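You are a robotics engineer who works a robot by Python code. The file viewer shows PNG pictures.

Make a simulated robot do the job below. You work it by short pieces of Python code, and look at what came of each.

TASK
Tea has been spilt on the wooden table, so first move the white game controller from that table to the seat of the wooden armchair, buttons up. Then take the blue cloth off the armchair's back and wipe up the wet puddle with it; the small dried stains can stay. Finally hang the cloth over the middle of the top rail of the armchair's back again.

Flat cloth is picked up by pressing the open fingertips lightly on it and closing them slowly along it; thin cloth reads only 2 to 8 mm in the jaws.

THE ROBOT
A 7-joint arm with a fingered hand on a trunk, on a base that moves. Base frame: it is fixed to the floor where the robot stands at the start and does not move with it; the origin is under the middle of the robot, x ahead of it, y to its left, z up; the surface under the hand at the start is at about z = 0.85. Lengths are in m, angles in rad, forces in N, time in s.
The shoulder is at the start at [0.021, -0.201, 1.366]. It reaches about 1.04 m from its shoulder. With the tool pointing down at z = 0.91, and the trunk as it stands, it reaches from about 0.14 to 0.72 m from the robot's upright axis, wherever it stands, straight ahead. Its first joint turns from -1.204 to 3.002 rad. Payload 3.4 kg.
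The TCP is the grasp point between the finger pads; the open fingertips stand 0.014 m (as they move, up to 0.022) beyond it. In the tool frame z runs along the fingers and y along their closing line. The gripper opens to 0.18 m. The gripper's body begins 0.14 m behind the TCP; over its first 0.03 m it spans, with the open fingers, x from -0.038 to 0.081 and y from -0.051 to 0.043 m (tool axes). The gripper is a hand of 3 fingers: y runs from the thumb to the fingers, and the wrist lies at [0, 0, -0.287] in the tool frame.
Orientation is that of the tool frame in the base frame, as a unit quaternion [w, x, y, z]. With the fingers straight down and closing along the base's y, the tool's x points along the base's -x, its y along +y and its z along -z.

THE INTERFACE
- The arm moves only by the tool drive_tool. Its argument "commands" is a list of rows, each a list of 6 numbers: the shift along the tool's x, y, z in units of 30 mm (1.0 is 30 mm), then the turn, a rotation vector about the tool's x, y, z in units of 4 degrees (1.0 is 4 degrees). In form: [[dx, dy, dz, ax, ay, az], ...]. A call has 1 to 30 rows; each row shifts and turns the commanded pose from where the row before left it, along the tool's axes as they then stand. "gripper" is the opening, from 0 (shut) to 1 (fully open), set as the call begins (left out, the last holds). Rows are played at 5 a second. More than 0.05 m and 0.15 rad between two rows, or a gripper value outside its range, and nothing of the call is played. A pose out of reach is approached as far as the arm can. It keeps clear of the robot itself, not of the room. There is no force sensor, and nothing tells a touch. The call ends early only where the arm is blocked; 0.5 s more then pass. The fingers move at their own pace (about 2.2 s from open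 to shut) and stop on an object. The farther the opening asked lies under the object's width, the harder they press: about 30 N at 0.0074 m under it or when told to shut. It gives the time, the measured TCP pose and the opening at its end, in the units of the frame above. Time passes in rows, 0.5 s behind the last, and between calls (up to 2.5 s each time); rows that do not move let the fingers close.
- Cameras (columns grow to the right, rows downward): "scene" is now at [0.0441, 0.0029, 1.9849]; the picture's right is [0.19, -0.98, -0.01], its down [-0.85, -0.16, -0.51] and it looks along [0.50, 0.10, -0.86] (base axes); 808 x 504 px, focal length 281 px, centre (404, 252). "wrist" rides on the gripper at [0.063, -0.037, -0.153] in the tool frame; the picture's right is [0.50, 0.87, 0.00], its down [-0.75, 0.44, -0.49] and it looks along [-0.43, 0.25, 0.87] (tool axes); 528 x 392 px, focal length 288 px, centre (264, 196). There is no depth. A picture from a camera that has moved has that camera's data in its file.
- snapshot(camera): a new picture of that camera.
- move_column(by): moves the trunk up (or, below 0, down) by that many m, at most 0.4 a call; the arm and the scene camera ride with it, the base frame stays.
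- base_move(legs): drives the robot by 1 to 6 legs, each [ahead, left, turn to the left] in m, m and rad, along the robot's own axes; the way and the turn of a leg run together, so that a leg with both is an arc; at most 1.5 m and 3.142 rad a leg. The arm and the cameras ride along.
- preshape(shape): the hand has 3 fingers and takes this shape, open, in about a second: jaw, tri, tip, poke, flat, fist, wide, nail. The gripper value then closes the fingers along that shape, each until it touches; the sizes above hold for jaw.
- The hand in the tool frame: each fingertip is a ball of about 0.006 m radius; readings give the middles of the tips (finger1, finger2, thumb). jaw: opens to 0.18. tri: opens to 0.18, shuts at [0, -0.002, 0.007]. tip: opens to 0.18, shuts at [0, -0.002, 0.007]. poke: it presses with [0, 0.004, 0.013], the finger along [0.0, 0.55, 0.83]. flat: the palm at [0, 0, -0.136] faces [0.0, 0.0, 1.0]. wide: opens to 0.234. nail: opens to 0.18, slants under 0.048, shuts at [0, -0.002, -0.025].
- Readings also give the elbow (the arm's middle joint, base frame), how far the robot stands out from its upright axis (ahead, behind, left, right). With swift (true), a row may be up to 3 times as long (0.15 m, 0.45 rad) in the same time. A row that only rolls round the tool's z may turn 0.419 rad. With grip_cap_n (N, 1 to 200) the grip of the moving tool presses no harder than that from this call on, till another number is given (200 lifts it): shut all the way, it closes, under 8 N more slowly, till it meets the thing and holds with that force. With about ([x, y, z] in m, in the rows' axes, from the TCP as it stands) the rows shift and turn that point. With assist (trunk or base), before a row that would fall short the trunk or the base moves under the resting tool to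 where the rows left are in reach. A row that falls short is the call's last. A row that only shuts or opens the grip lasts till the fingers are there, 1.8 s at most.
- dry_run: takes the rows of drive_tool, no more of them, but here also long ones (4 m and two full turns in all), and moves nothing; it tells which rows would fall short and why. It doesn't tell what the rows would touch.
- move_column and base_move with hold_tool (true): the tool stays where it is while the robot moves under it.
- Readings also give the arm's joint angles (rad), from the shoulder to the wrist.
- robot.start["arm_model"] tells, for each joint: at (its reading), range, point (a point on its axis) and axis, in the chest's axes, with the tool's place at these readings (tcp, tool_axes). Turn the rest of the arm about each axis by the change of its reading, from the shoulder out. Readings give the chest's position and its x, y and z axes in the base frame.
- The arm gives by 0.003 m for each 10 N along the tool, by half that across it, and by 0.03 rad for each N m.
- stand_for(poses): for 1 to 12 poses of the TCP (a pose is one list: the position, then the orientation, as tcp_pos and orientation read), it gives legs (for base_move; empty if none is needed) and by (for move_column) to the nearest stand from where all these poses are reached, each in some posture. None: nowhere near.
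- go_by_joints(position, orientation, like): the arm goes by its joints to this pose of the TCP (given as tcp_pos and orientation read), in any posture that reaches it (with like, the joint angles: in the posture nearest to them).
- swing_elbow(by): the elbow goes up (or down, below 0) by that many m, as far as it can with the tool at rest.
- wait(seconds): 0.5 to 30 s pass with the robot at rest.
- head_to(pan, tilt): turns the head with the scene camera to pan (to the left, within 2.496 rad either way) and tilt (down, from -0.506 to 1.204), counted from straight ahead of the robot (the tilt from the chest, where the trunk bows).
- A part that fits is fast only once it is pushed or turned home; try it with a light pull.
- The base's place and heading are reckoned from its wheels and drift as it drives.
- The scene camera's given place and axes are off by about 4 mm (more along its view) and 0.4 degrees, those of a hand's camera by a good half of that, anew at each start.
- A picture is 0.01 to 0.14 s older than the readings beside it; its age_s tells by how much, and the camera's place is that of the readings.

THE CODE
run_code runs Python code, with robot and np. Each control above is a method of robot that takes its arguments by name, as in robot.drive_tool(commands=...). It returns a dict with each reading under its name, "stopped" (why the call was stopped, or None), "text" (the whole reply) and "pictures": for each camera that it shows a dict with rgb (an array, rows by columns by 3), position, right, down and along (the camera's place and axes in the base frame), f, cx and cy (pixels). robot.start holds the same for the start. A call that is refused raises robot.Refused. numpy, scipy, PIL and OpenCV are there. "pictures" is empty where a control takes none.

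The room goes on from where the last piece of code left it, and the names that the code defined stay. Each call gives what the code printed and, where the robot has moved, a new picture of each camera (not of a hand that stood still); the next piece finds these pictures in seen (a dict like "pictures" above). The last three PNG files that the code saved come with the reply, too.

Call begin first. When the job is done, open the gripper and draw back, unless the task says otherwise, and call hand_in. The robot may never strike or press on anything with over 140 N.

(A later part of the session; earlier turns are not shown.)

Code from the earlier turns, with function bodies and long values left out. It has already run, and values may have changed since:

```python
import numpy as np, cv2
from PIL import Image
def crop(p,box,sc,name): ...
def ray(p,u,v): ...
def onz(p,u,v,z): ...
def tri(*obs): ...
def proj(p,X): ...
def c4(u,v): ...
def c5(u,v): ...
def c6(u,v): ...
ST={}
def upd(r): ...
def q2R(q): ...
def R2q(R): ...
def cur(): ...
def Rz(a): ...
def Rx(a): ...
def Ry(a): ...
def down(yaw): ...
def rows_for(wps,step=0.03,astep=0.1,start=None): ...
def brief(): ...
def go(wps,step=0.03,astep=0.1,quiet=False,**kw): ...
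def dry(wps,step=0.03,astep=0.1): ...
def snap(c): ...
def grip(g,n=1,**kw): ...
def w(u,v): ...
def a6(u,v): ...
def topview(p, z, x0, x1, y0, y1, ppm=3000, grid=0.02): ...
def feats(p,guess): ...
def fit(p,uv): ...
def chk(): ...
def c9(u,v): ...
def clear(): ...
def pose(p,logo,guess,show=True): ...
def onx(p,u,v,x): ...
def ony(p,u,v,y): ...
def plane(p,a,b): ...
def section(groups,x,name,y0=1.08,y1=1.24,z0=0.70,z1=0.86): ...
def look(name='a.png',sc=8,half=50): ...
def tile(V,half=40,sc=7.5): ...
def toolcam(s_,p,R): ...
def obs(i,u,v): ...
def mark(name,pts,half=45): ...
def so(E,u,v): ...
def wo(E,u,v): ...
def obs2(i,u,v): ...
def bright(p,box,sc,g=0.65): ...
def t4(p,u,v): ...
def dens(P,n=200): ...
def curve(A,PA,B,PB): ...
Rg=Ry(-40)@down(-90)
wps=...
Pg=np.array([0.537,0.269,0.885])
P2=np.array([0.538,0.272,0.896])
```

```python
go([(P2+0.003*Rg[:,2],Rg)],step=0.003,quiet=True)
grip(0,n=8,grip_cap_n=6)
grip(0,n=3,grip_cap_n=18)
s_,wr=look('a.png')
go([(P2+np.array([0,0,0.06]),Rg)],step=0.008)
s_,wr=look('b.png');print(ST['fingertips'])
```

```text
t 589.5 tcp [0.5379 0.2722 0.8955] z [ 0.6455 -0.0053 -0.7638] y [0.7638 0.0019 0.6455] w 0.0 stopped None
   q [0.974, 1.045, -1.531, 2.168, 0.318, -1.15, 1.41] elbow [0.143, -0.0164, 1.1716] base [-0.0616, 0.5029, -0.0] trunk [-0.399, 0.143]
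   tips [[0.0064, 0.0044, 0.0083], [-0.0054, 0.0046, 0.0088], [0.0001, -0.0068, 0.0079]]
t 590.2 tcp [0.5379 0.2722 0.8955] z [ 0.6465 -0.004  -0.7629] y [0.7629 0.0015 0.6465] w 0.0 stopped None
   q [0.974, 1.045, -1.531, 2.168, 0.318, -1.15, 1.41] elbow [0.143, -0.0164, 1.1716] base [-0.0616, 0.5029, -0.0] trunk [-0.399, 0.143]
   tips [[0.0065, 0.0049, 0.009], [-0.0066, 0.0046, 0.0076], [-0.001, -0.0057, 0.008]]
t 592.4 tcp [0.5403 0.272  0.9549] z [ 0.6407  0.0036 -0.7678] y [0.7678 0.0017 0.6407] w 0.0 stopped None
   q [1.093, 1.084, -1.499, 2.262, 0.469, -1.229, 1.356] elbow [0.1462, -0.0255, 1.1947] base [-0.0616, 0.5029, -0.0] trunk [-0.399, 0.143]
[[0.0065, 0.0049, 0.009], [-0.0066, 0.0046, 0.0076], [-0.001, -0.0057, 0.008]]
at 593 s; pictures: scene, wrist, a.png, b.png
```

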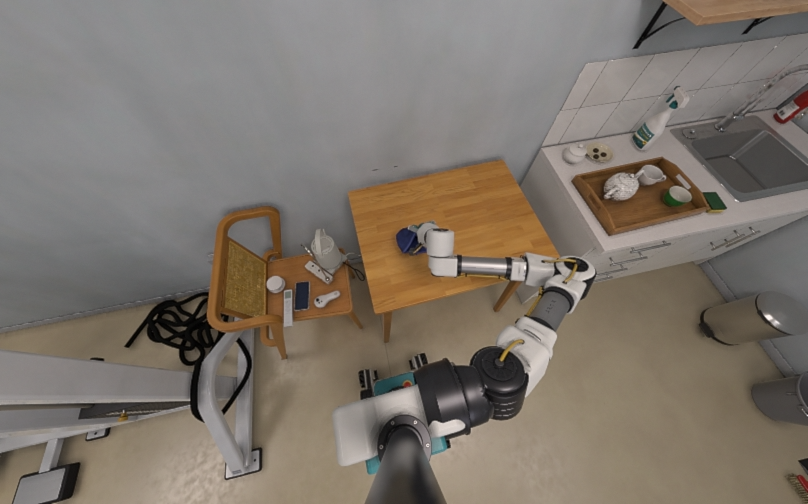

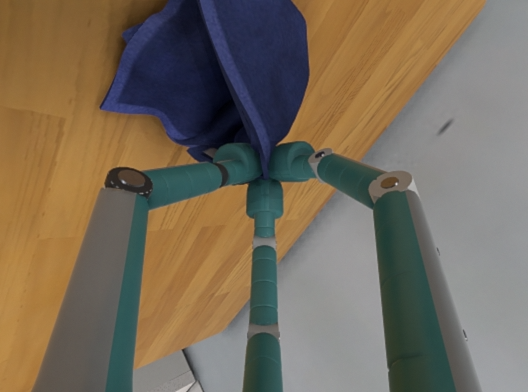

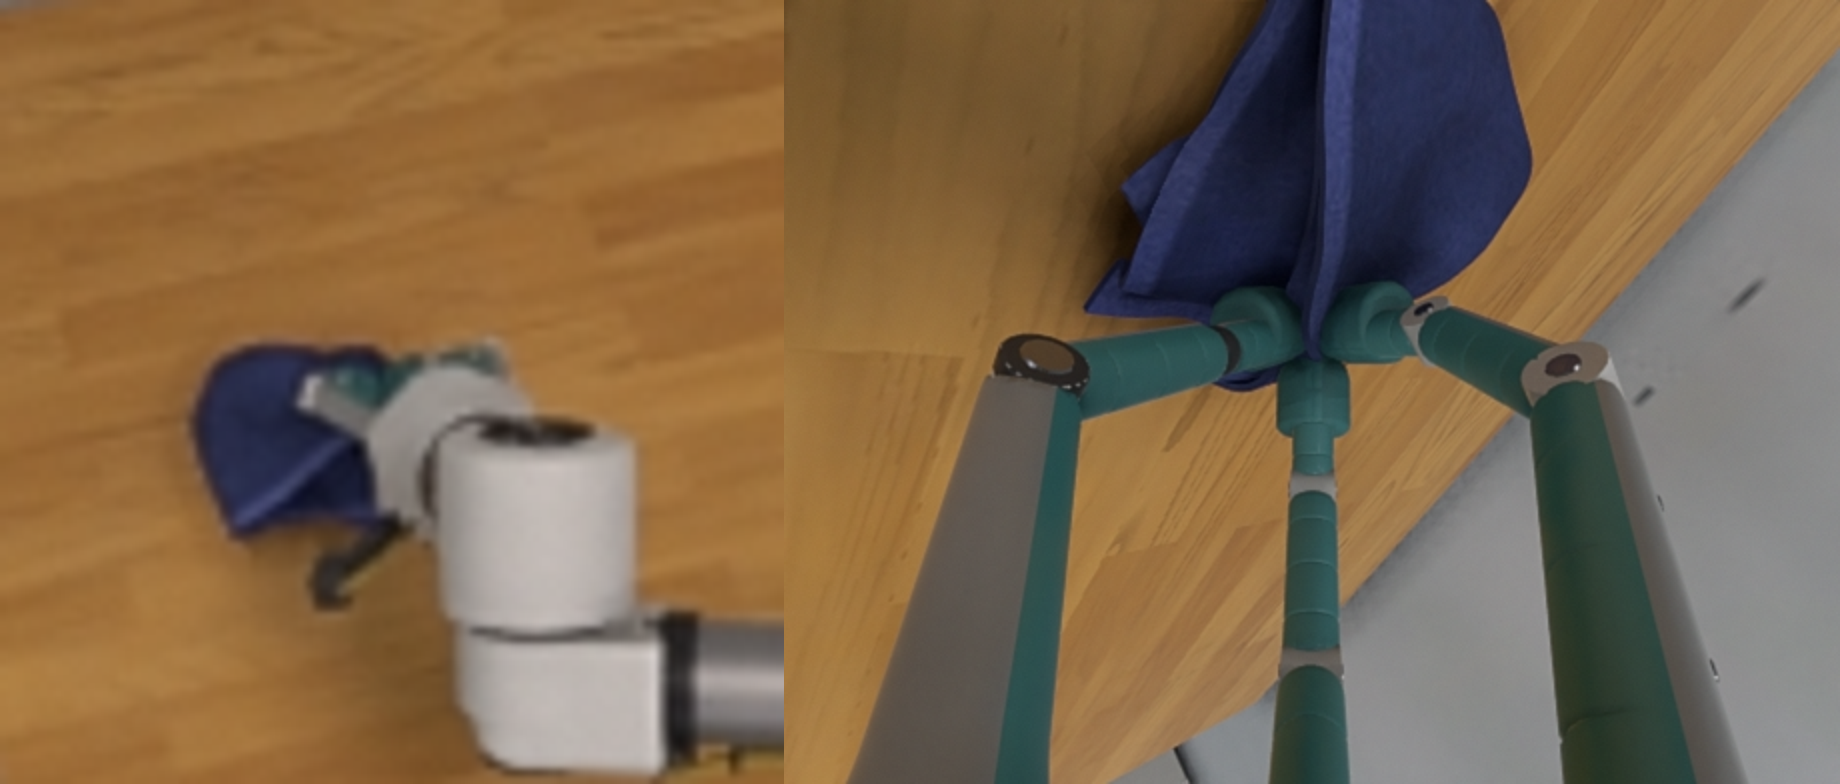

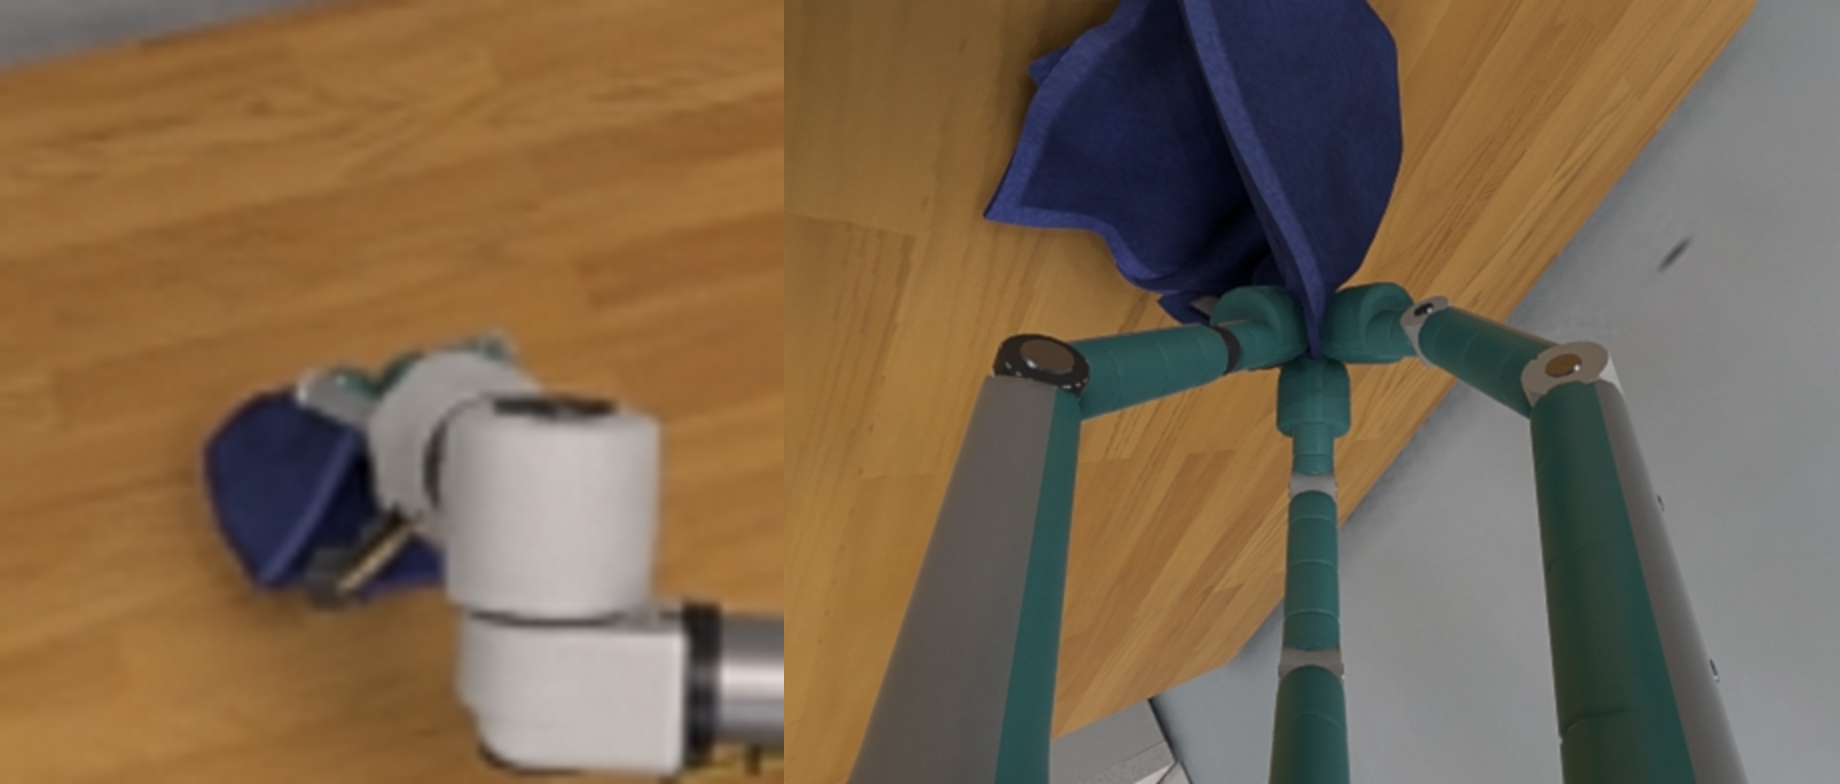

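```python
go([(np.array([0.54,0.30,1.03]),Ry(-25)@down(-90))],step=0.01,astep=0.04)
s_,wr=look('a.png',half=60)
go([(np.array([0.53,0.32,1.13]),Ry(-10)@down(-90))],step=0.01,astep=0.04)
s_,wr=look('b.png',half=70);print(ST['fingertips'])
```

```text
t 594.9 tcp [0.5382 0.2991 1.03  ] z [ 0.4212 -0.0038 -0.907 ] y [0.907  0.0023 0.4212] w 0.0 stopped None
   q [1.34, 0.942, -1.363, 2.19, 1.044, -1.513, 1.216] elbow [0.2054, 0.0064, 1.2367] base [-0.0616, 0.5029, -0.0] trunk [-0.399, 0.143]
t 599.0 tcp [0.53   0.3194 1.1282] z [ 0.1747 -0.0006 -0.9846] y [ 0.9846 -0.007   0.1747] w 0.0 stopped None
   q [1.564, 0.775, -1.246, 1.943, 1.504, -1.796, 1.136] elbow [0.2586, 0.0545, 1.299] base [-0.0616, 0.5029, -0.0] trunk [-0.399, 0.143]
[[0.0061, 0.0049, 0.0065], [-0.0066, 0.0046, 0.0076], [0.0006, -0.0078, 0.0088]]
at 600 s; pictures: scene, wrist, a.png, b.png
```

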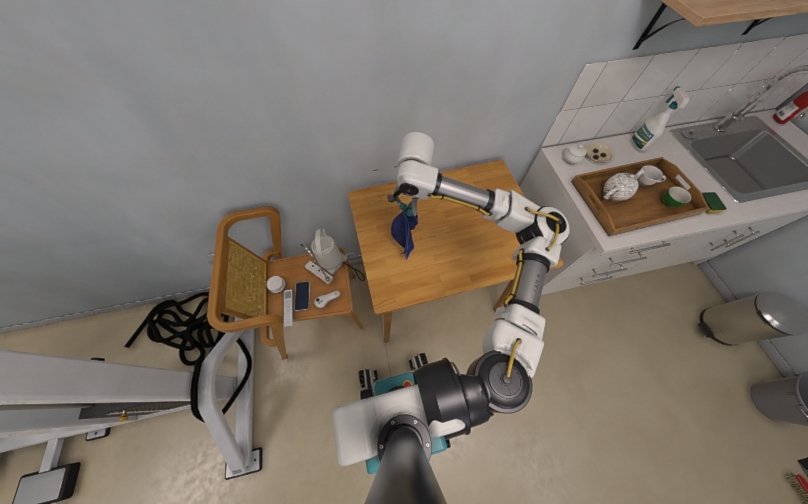

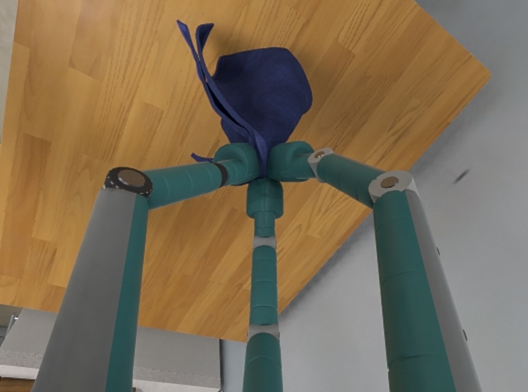

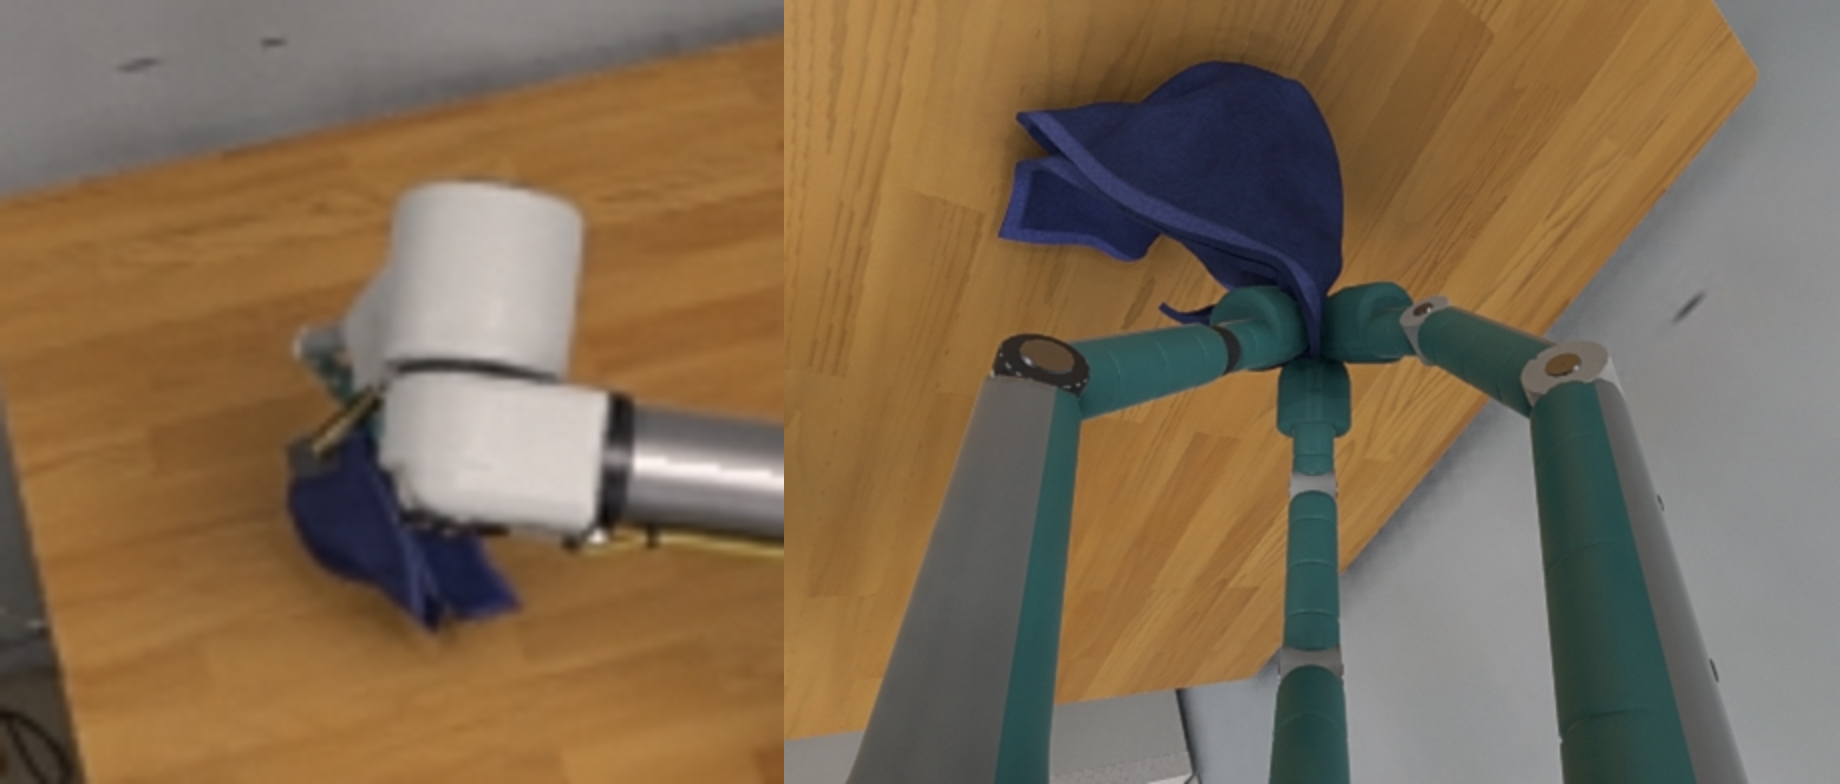

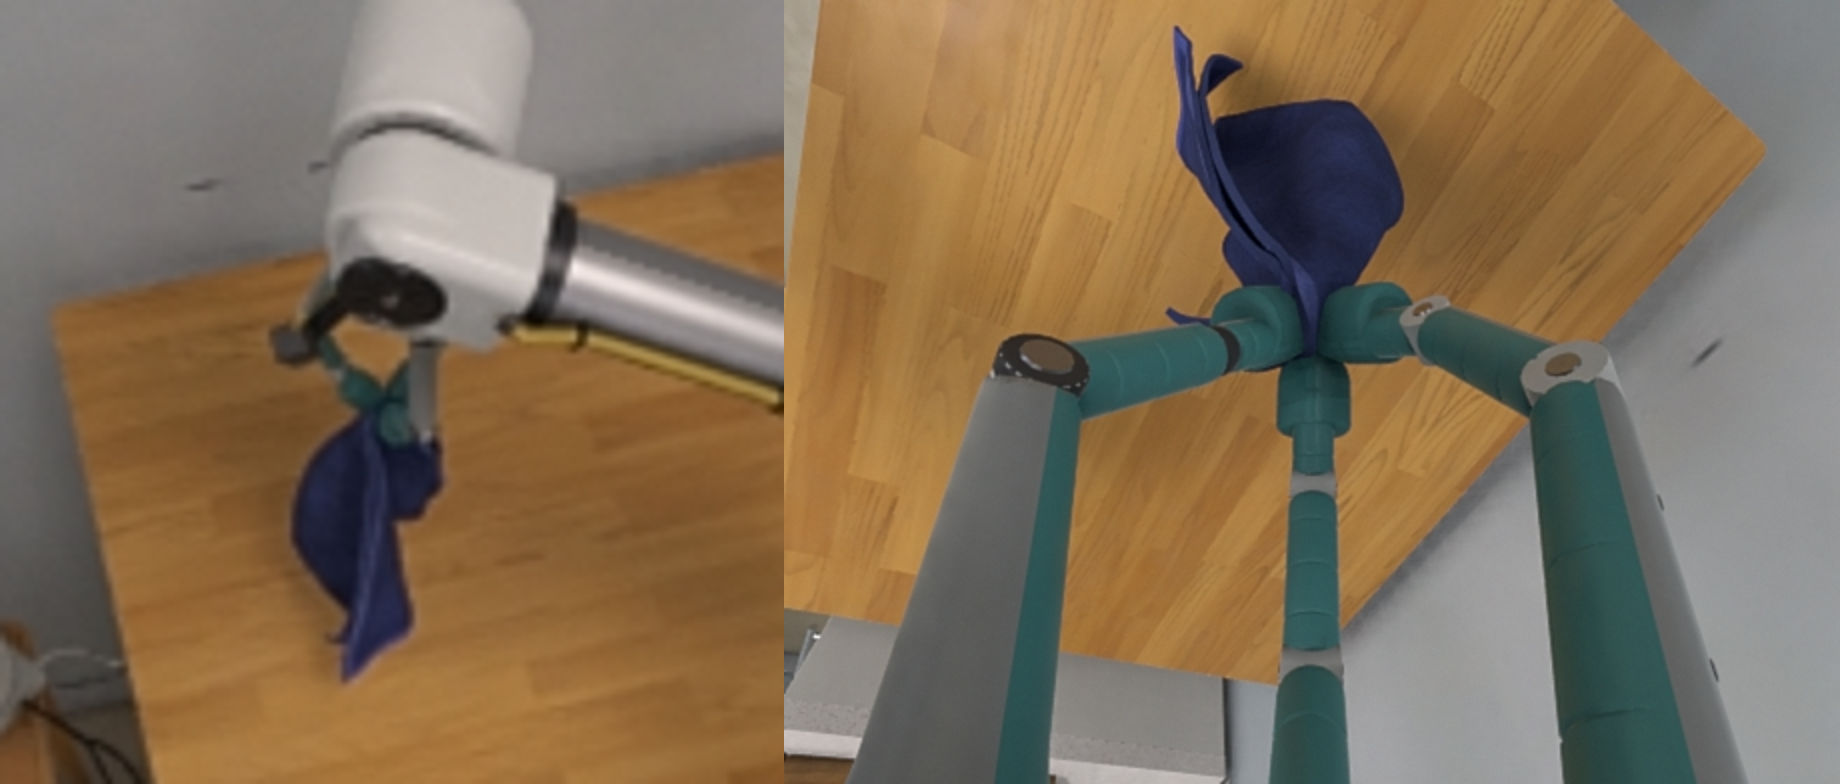

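```python
go([(np.array([0.52,0.32,1.22]),down(-90))],step=0.01,astep=0.04)
upd(robot.wait(seconds=1.5))
H1s,H1w=look('a.png',half=70);print(ST['fingertips'])
```

```text
t 604.9 tcp [0.5203 0.3205 1.2208] z [ 0.0028  0.0057 -1.    ] y [1.     0.0028 0.0028] w 0.0 stopped None
   q [1.943, 0.684, -1.487, 1.67, 1.881, -1.838, 1.033] elbow [0.257, 0.0824, 1.4054] base [-0.0616, 0.5029, -0.0] trunk [-0.399, 0.143]
[[0.0061, 0.0049, 0.0065], [-0.0066, 0.0046, 0.0076], [0.0006, -0.0078, 0.0088]]
at 607 s; pictures: scene, wrist, a.png
```

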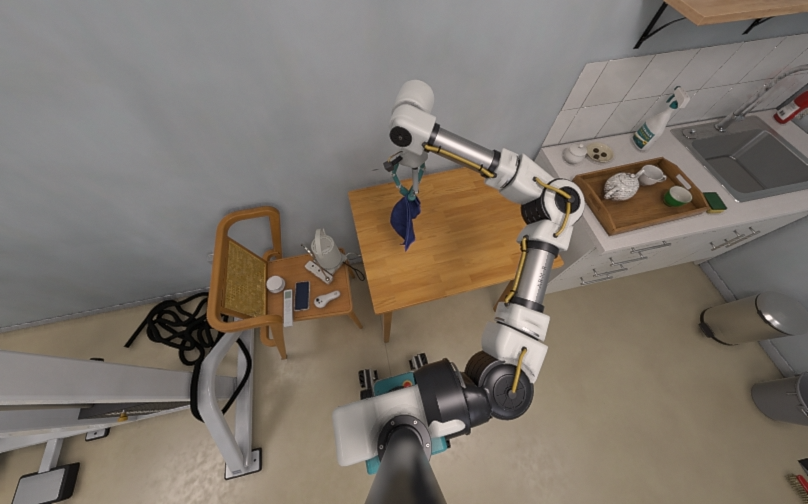

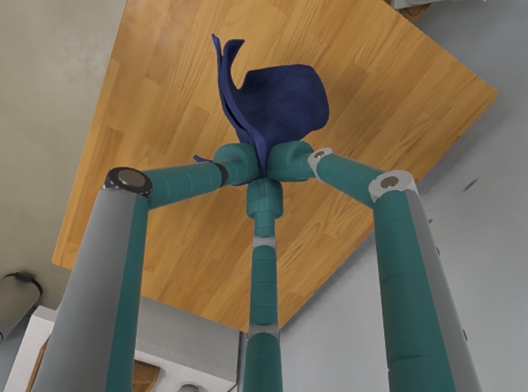

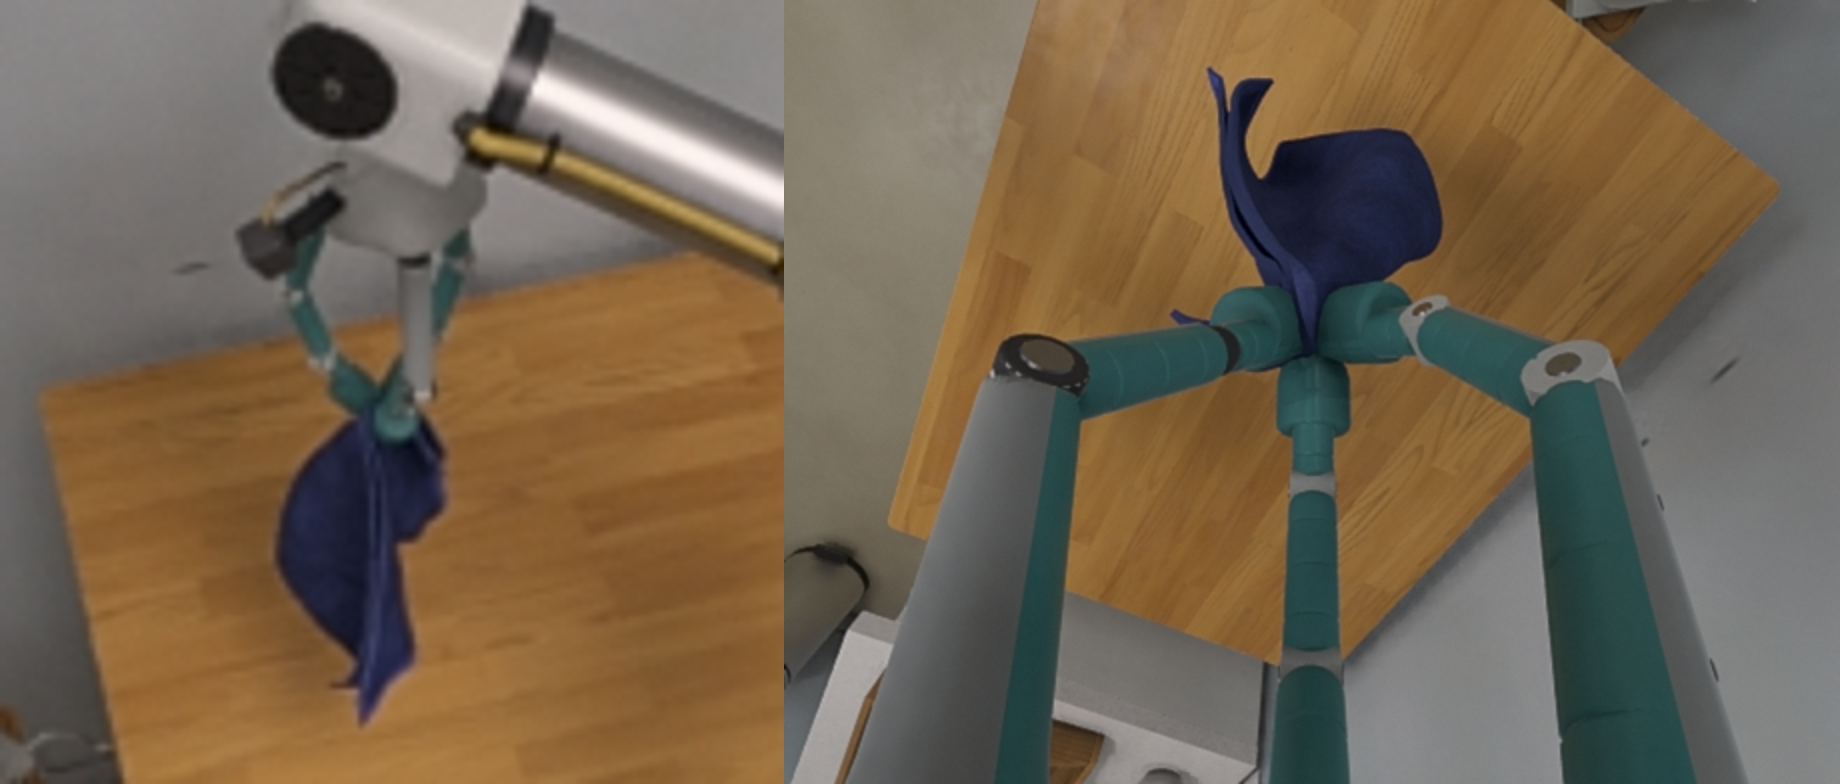

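```python
p,R=cur()
def lk(s_,wr,p,half,a,b):
    u,v=proj(s_,p).astype(int);k=784/(2*half)
    return tri((s_,u-half+a[0]/k,v-half+a[1]/k),(wr,(b[0]-784)/2,b[1]/2))
print('tip',lk(H1s,H1w,p,70,(365,722),(1212,68)))
print('tip2',lk(H1s,H1w,p,70,(330,686),(1273,80)))
print('side',lk(H1s,H1w,p,70,(277,550),(1410,132)))
go([(np.array([0.52,0.32,1.22]),down(-135))],step=0.01,astep=0.05)
upd(robot.wait(seconds=1.0))
H2s,H2w=look('a.png',half=70);print(ST['fingertips'])
go([(np.array([0.52,0.32,1.22]),down(-170))],step=0.01,astep=0.05)
upd(robot.wait(seconds=1.0))
H3s,H3w=look('b.png',half=70);print(ST['fingertips'])
```

```text
tip (array([0.4374, 0.3559, 0.9991]), array([0.0011, 0.0011]))
tip2 (array([0.4703, 0.3694, 0.9957]), array([0.0027, 0.0027]))
side (array([0.5441, 0.3856, 1.0545]), array([0.002, 0.002]))
t 610.3 tcp [0.5204 0.3207 1.221 ] z [-0.0071  0.0014 -1.    ] y [ 0.7124 -0.7017 -0.006 ] w 0.0 stopped None
   q [2.058, 0.67, -1.653, 1.653, 1.96, -1.756, 1.777] elbow [0.2492, 0.085, 1.4376] base [-0.0616, 0.5029, -0.0] trunk [-0.399, 0.143]
[[0.0073, 0.0039, 0.0068], [-0.0042, 0.006, 0.0084], [0.0006, -0.0078, 0.0088]]
t 615.7 tcp [0.5209 0.3198 1.2203] z [ 0.0065 -0.0055 -1.    ] y [ 0.1734 -0.9848  0.0065] w 0.0 stopped None
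   q [2.112, 0.668, -1.724, 1.669, 1.983, -1.709, 2.389] elbow [0.2405, 0.0846, 1.4481] base [-0.0616, 0.5029, -0.0] trunk [-0.399, 0.143]
[[0.007, 0.0029, 0.0067], [-0.0016, 0.0069, 0.008], [0.0006, -0.0078, 0.0088]]
at 617 s; pictures: scene, wrist, a.png, b.png
```

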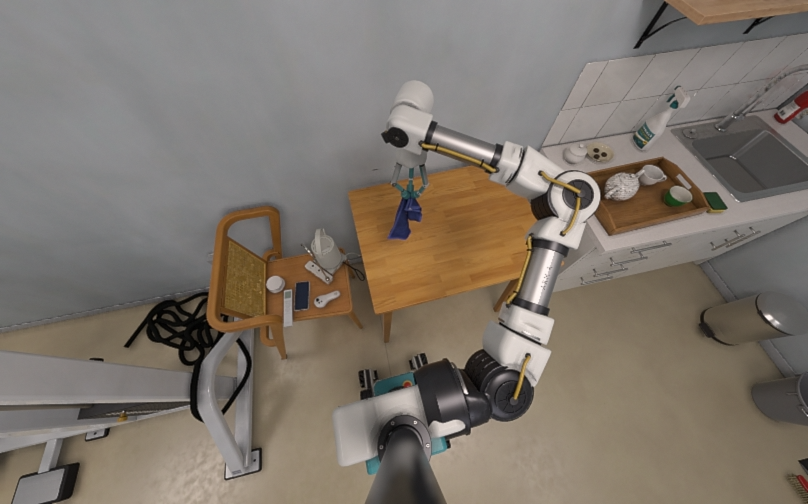

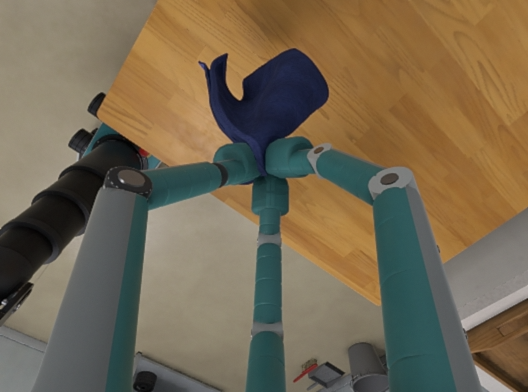

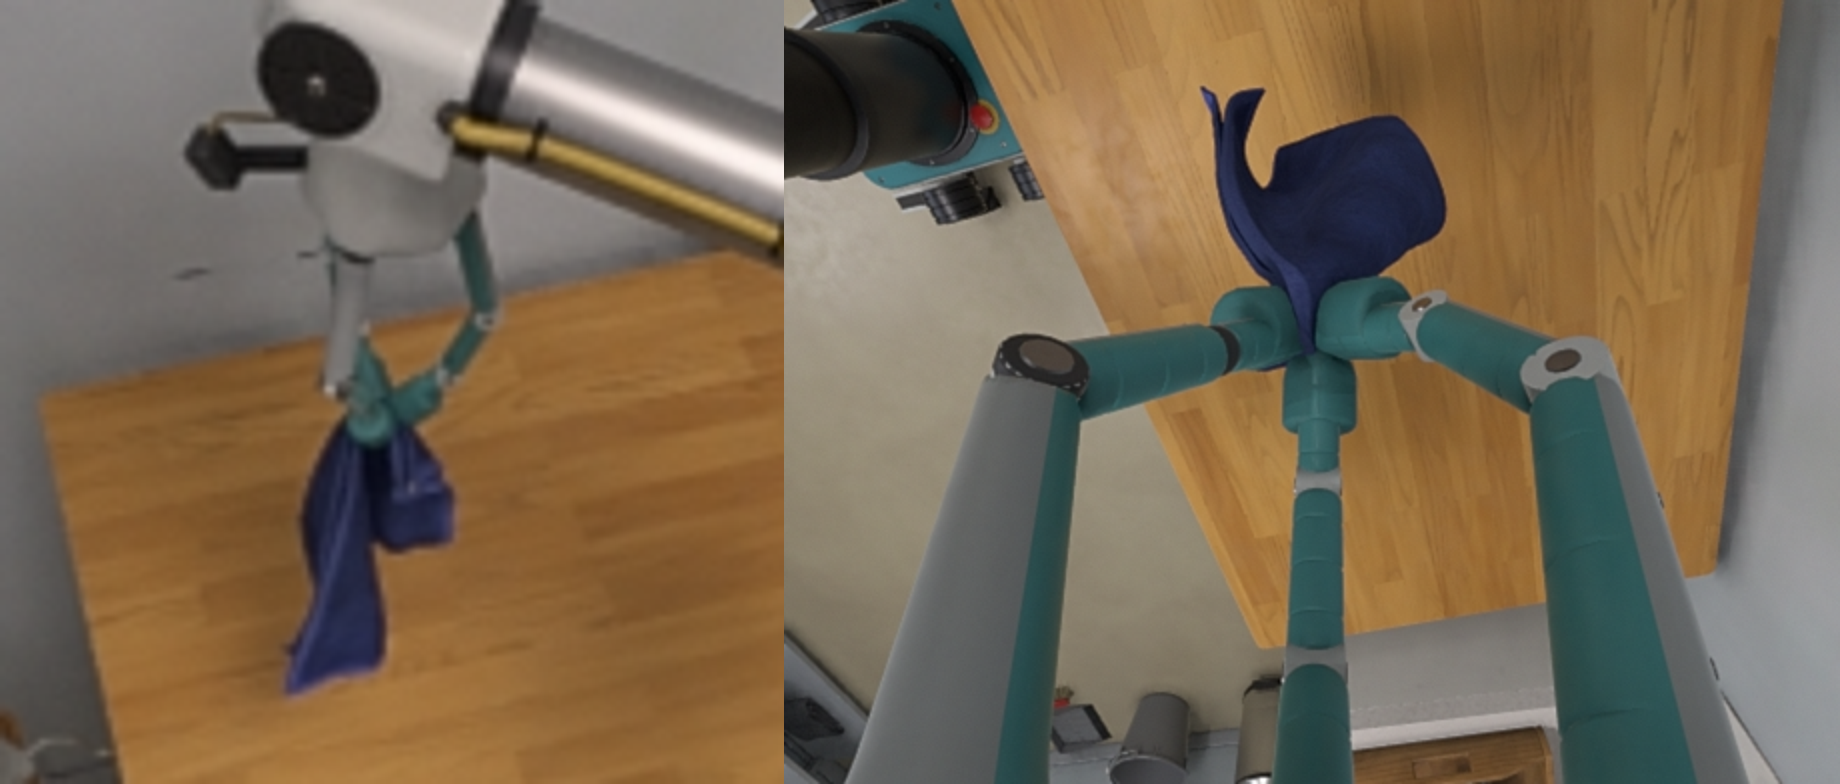

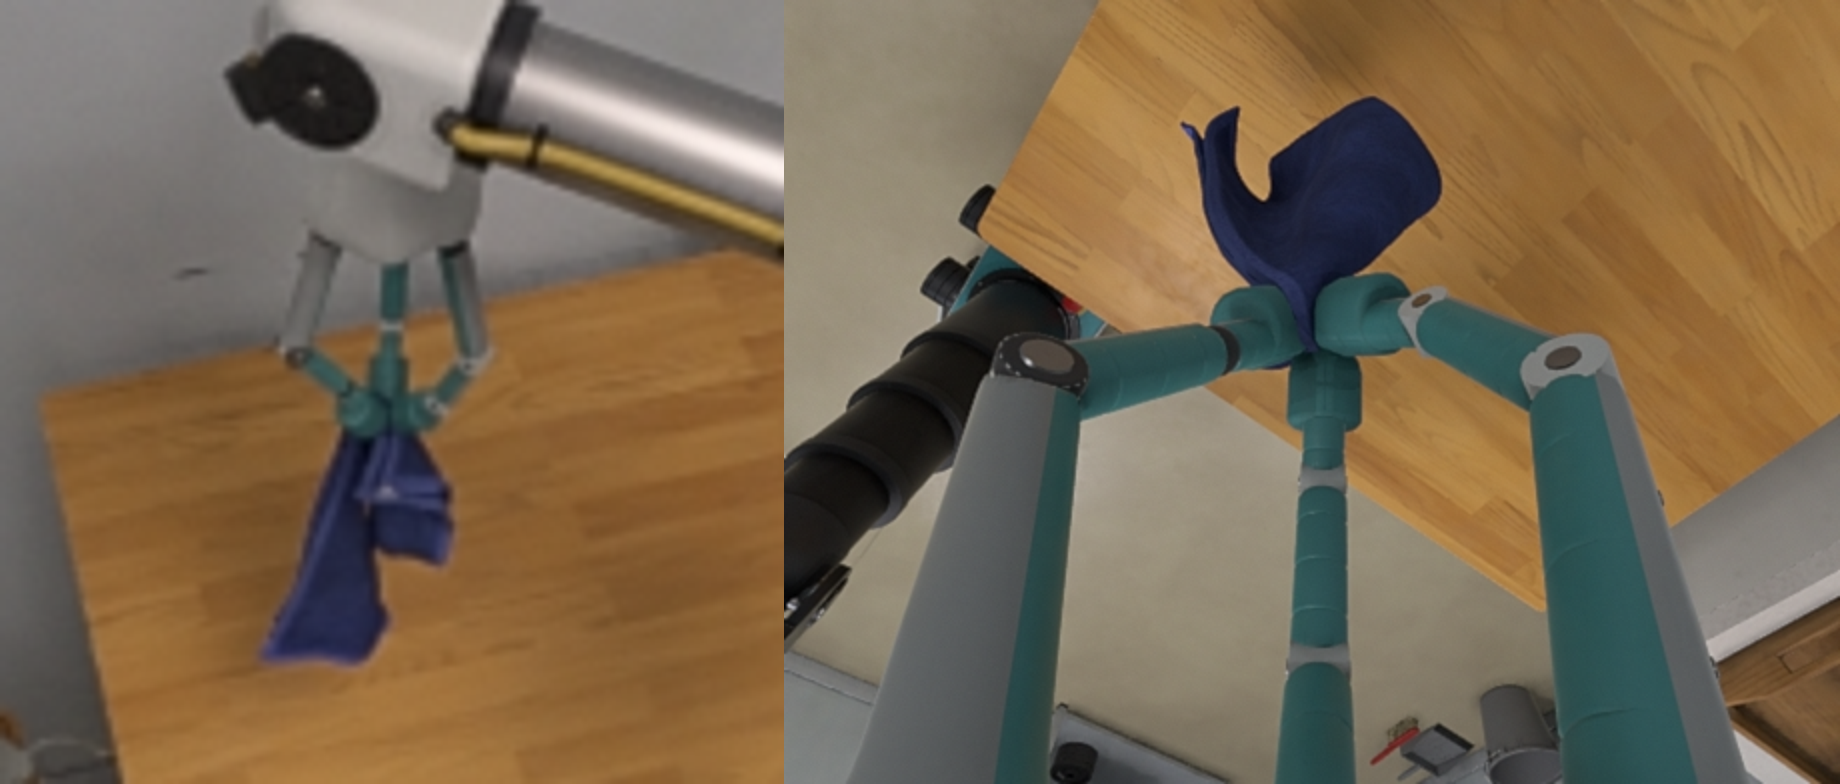

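```python
go([(np.array([0.52,0.32,1.22]),down(-125))],step=0.01,astep=0.04)
upd(robot.wait(seconds=1.0))
H4s,H4w=look('a.png',half=70);print(ST['fingertips'])
ims=[topview(P,0.85,0.27,0.80,0.0,0.55,ppm=1200,grid=0) for P in (H1w,H2w,H3w,H4s)]
Image.fromarray(np.vstack([np.hstack(ims[:2]),np.hstack(ims[2:])])).save('b.png')
```

```text
t 621.6 tcp [0.5205 0.3194 1.2208] z [-0.0054  0.0017 -1.    ] y [ 0.8168 -0.5769 -0.0054] w 0.0 stopped None
   q [2.033, 0.677, -1.621, 1.662, 1.944, -1.768, 1.623] elbow [0.2491, 0.0856, 1.4297] base [-0.0616, 0.5029, -0.0] trunk [-0.399, 0.143]
[[0.0068, 0.0037, 0.0075], [-0.0034, 0.0063, 0.0081], [0.0006, -0.0078, 0.0088]]
at 623 s; pictures: scene, wrist, a.png, b.png
```

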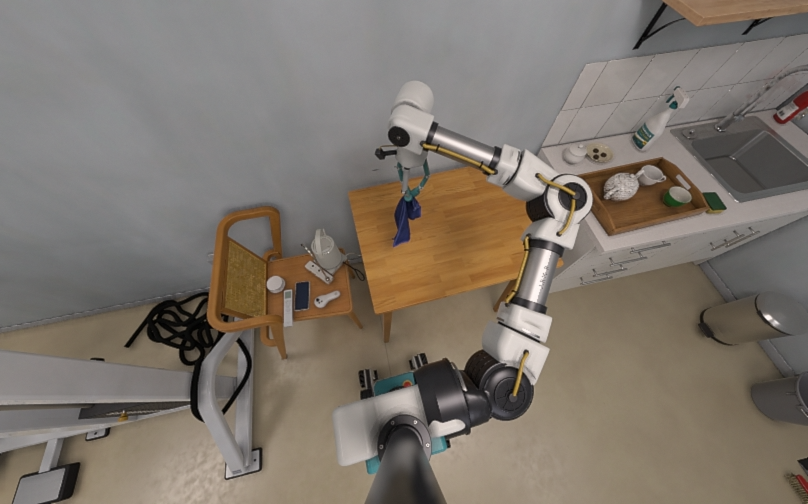

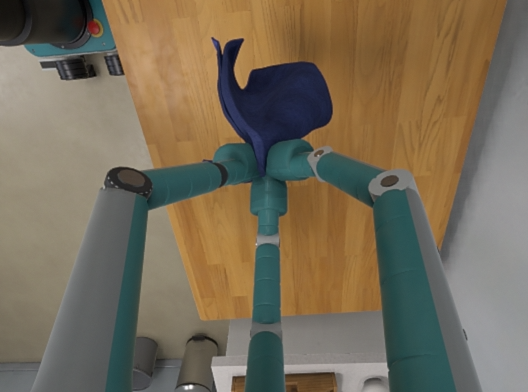

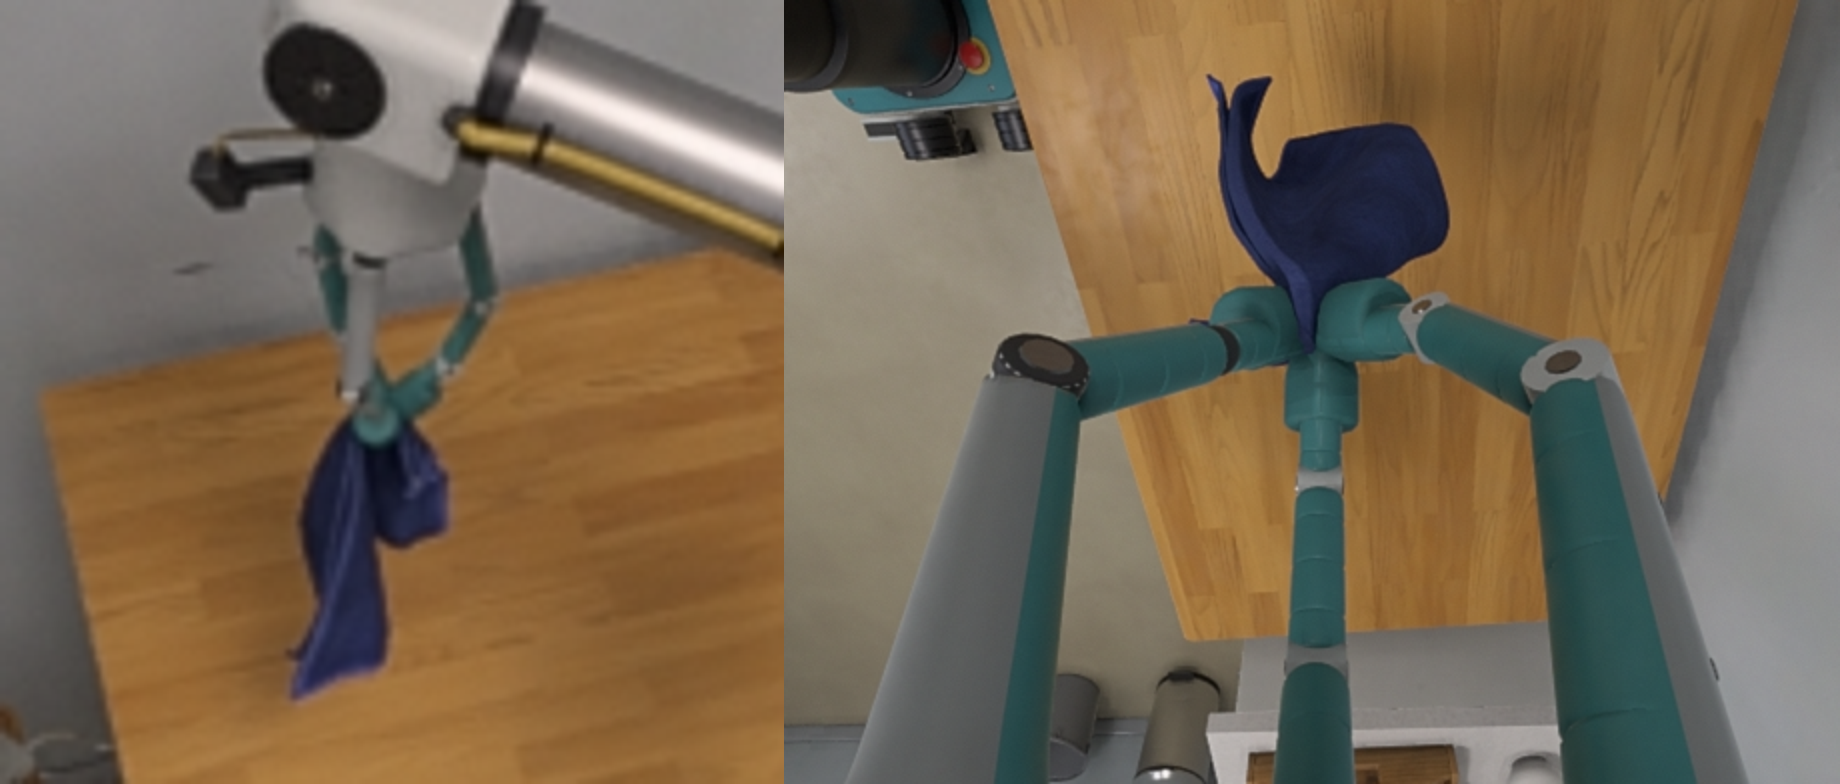

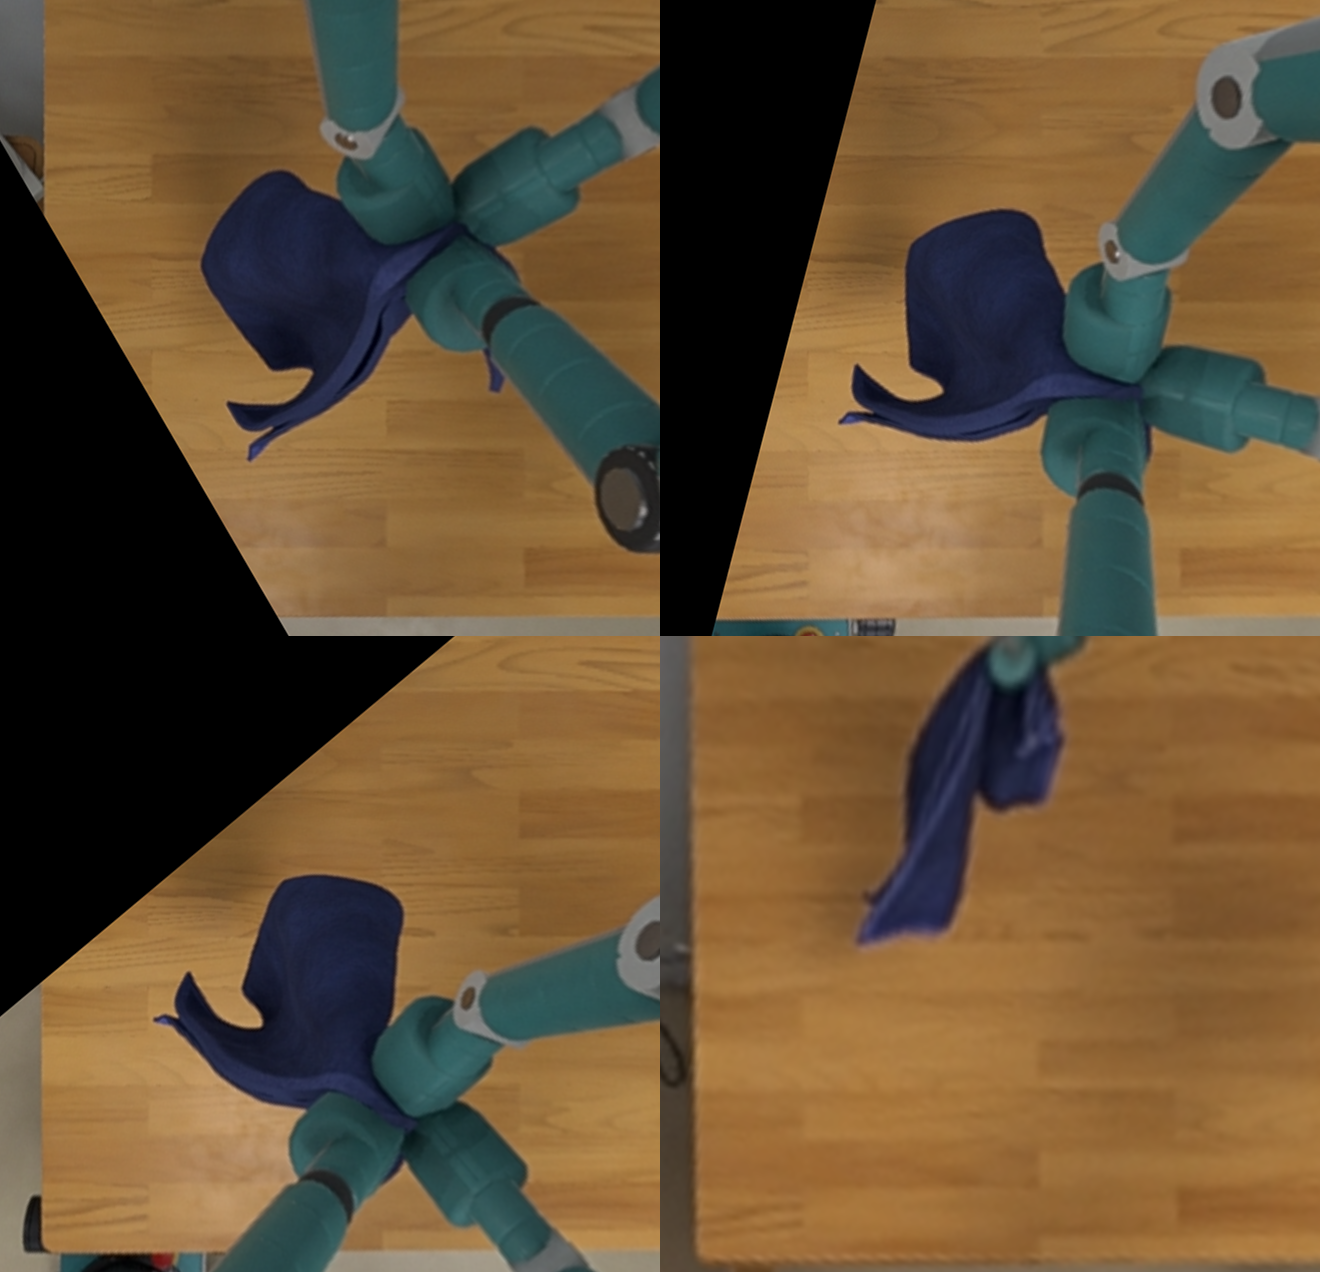

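```python
r=upd(robot.base_move(legs=[[0,0.485,0],[0.065,0,0.03]]));print(r['stopped'])
upd(robot.head_to(pan=0.35,tilt=1.1))
upd(robot.wait(seconds=3));brief();print(ST['fingertips'])
C0s,C0w=look('a.png',half=90)
Image.fromarray(topview(C0s,0.80,0.30,1.0,0.85,1.35,ppm=1500,grid=0.05)).save('b.png')
```

```text
None
t 632.1 tcp [0.5927 0.8116 1.2213] z [-0.0045 -0.0001 -1.    ] y [ 0.831  -0.5562 -0.0036] w 0.0 stopped None
   q [2.032, 0.675, -1.62, 1.663, 1.943, -1.768, 1.623] elbow [0.3283, 0.5707, 1.4327] base [0.0116, 0.9829, 0.015] trunk [-0.4, 0.143]
[[0.0068, 0.0037, 0.0075], [-0.0034, 0.0063, 0.0081], [0.0006, -0.0078, 0.0088]]
at 633 s; pictures: scene, wrist, a.png, b.png
```

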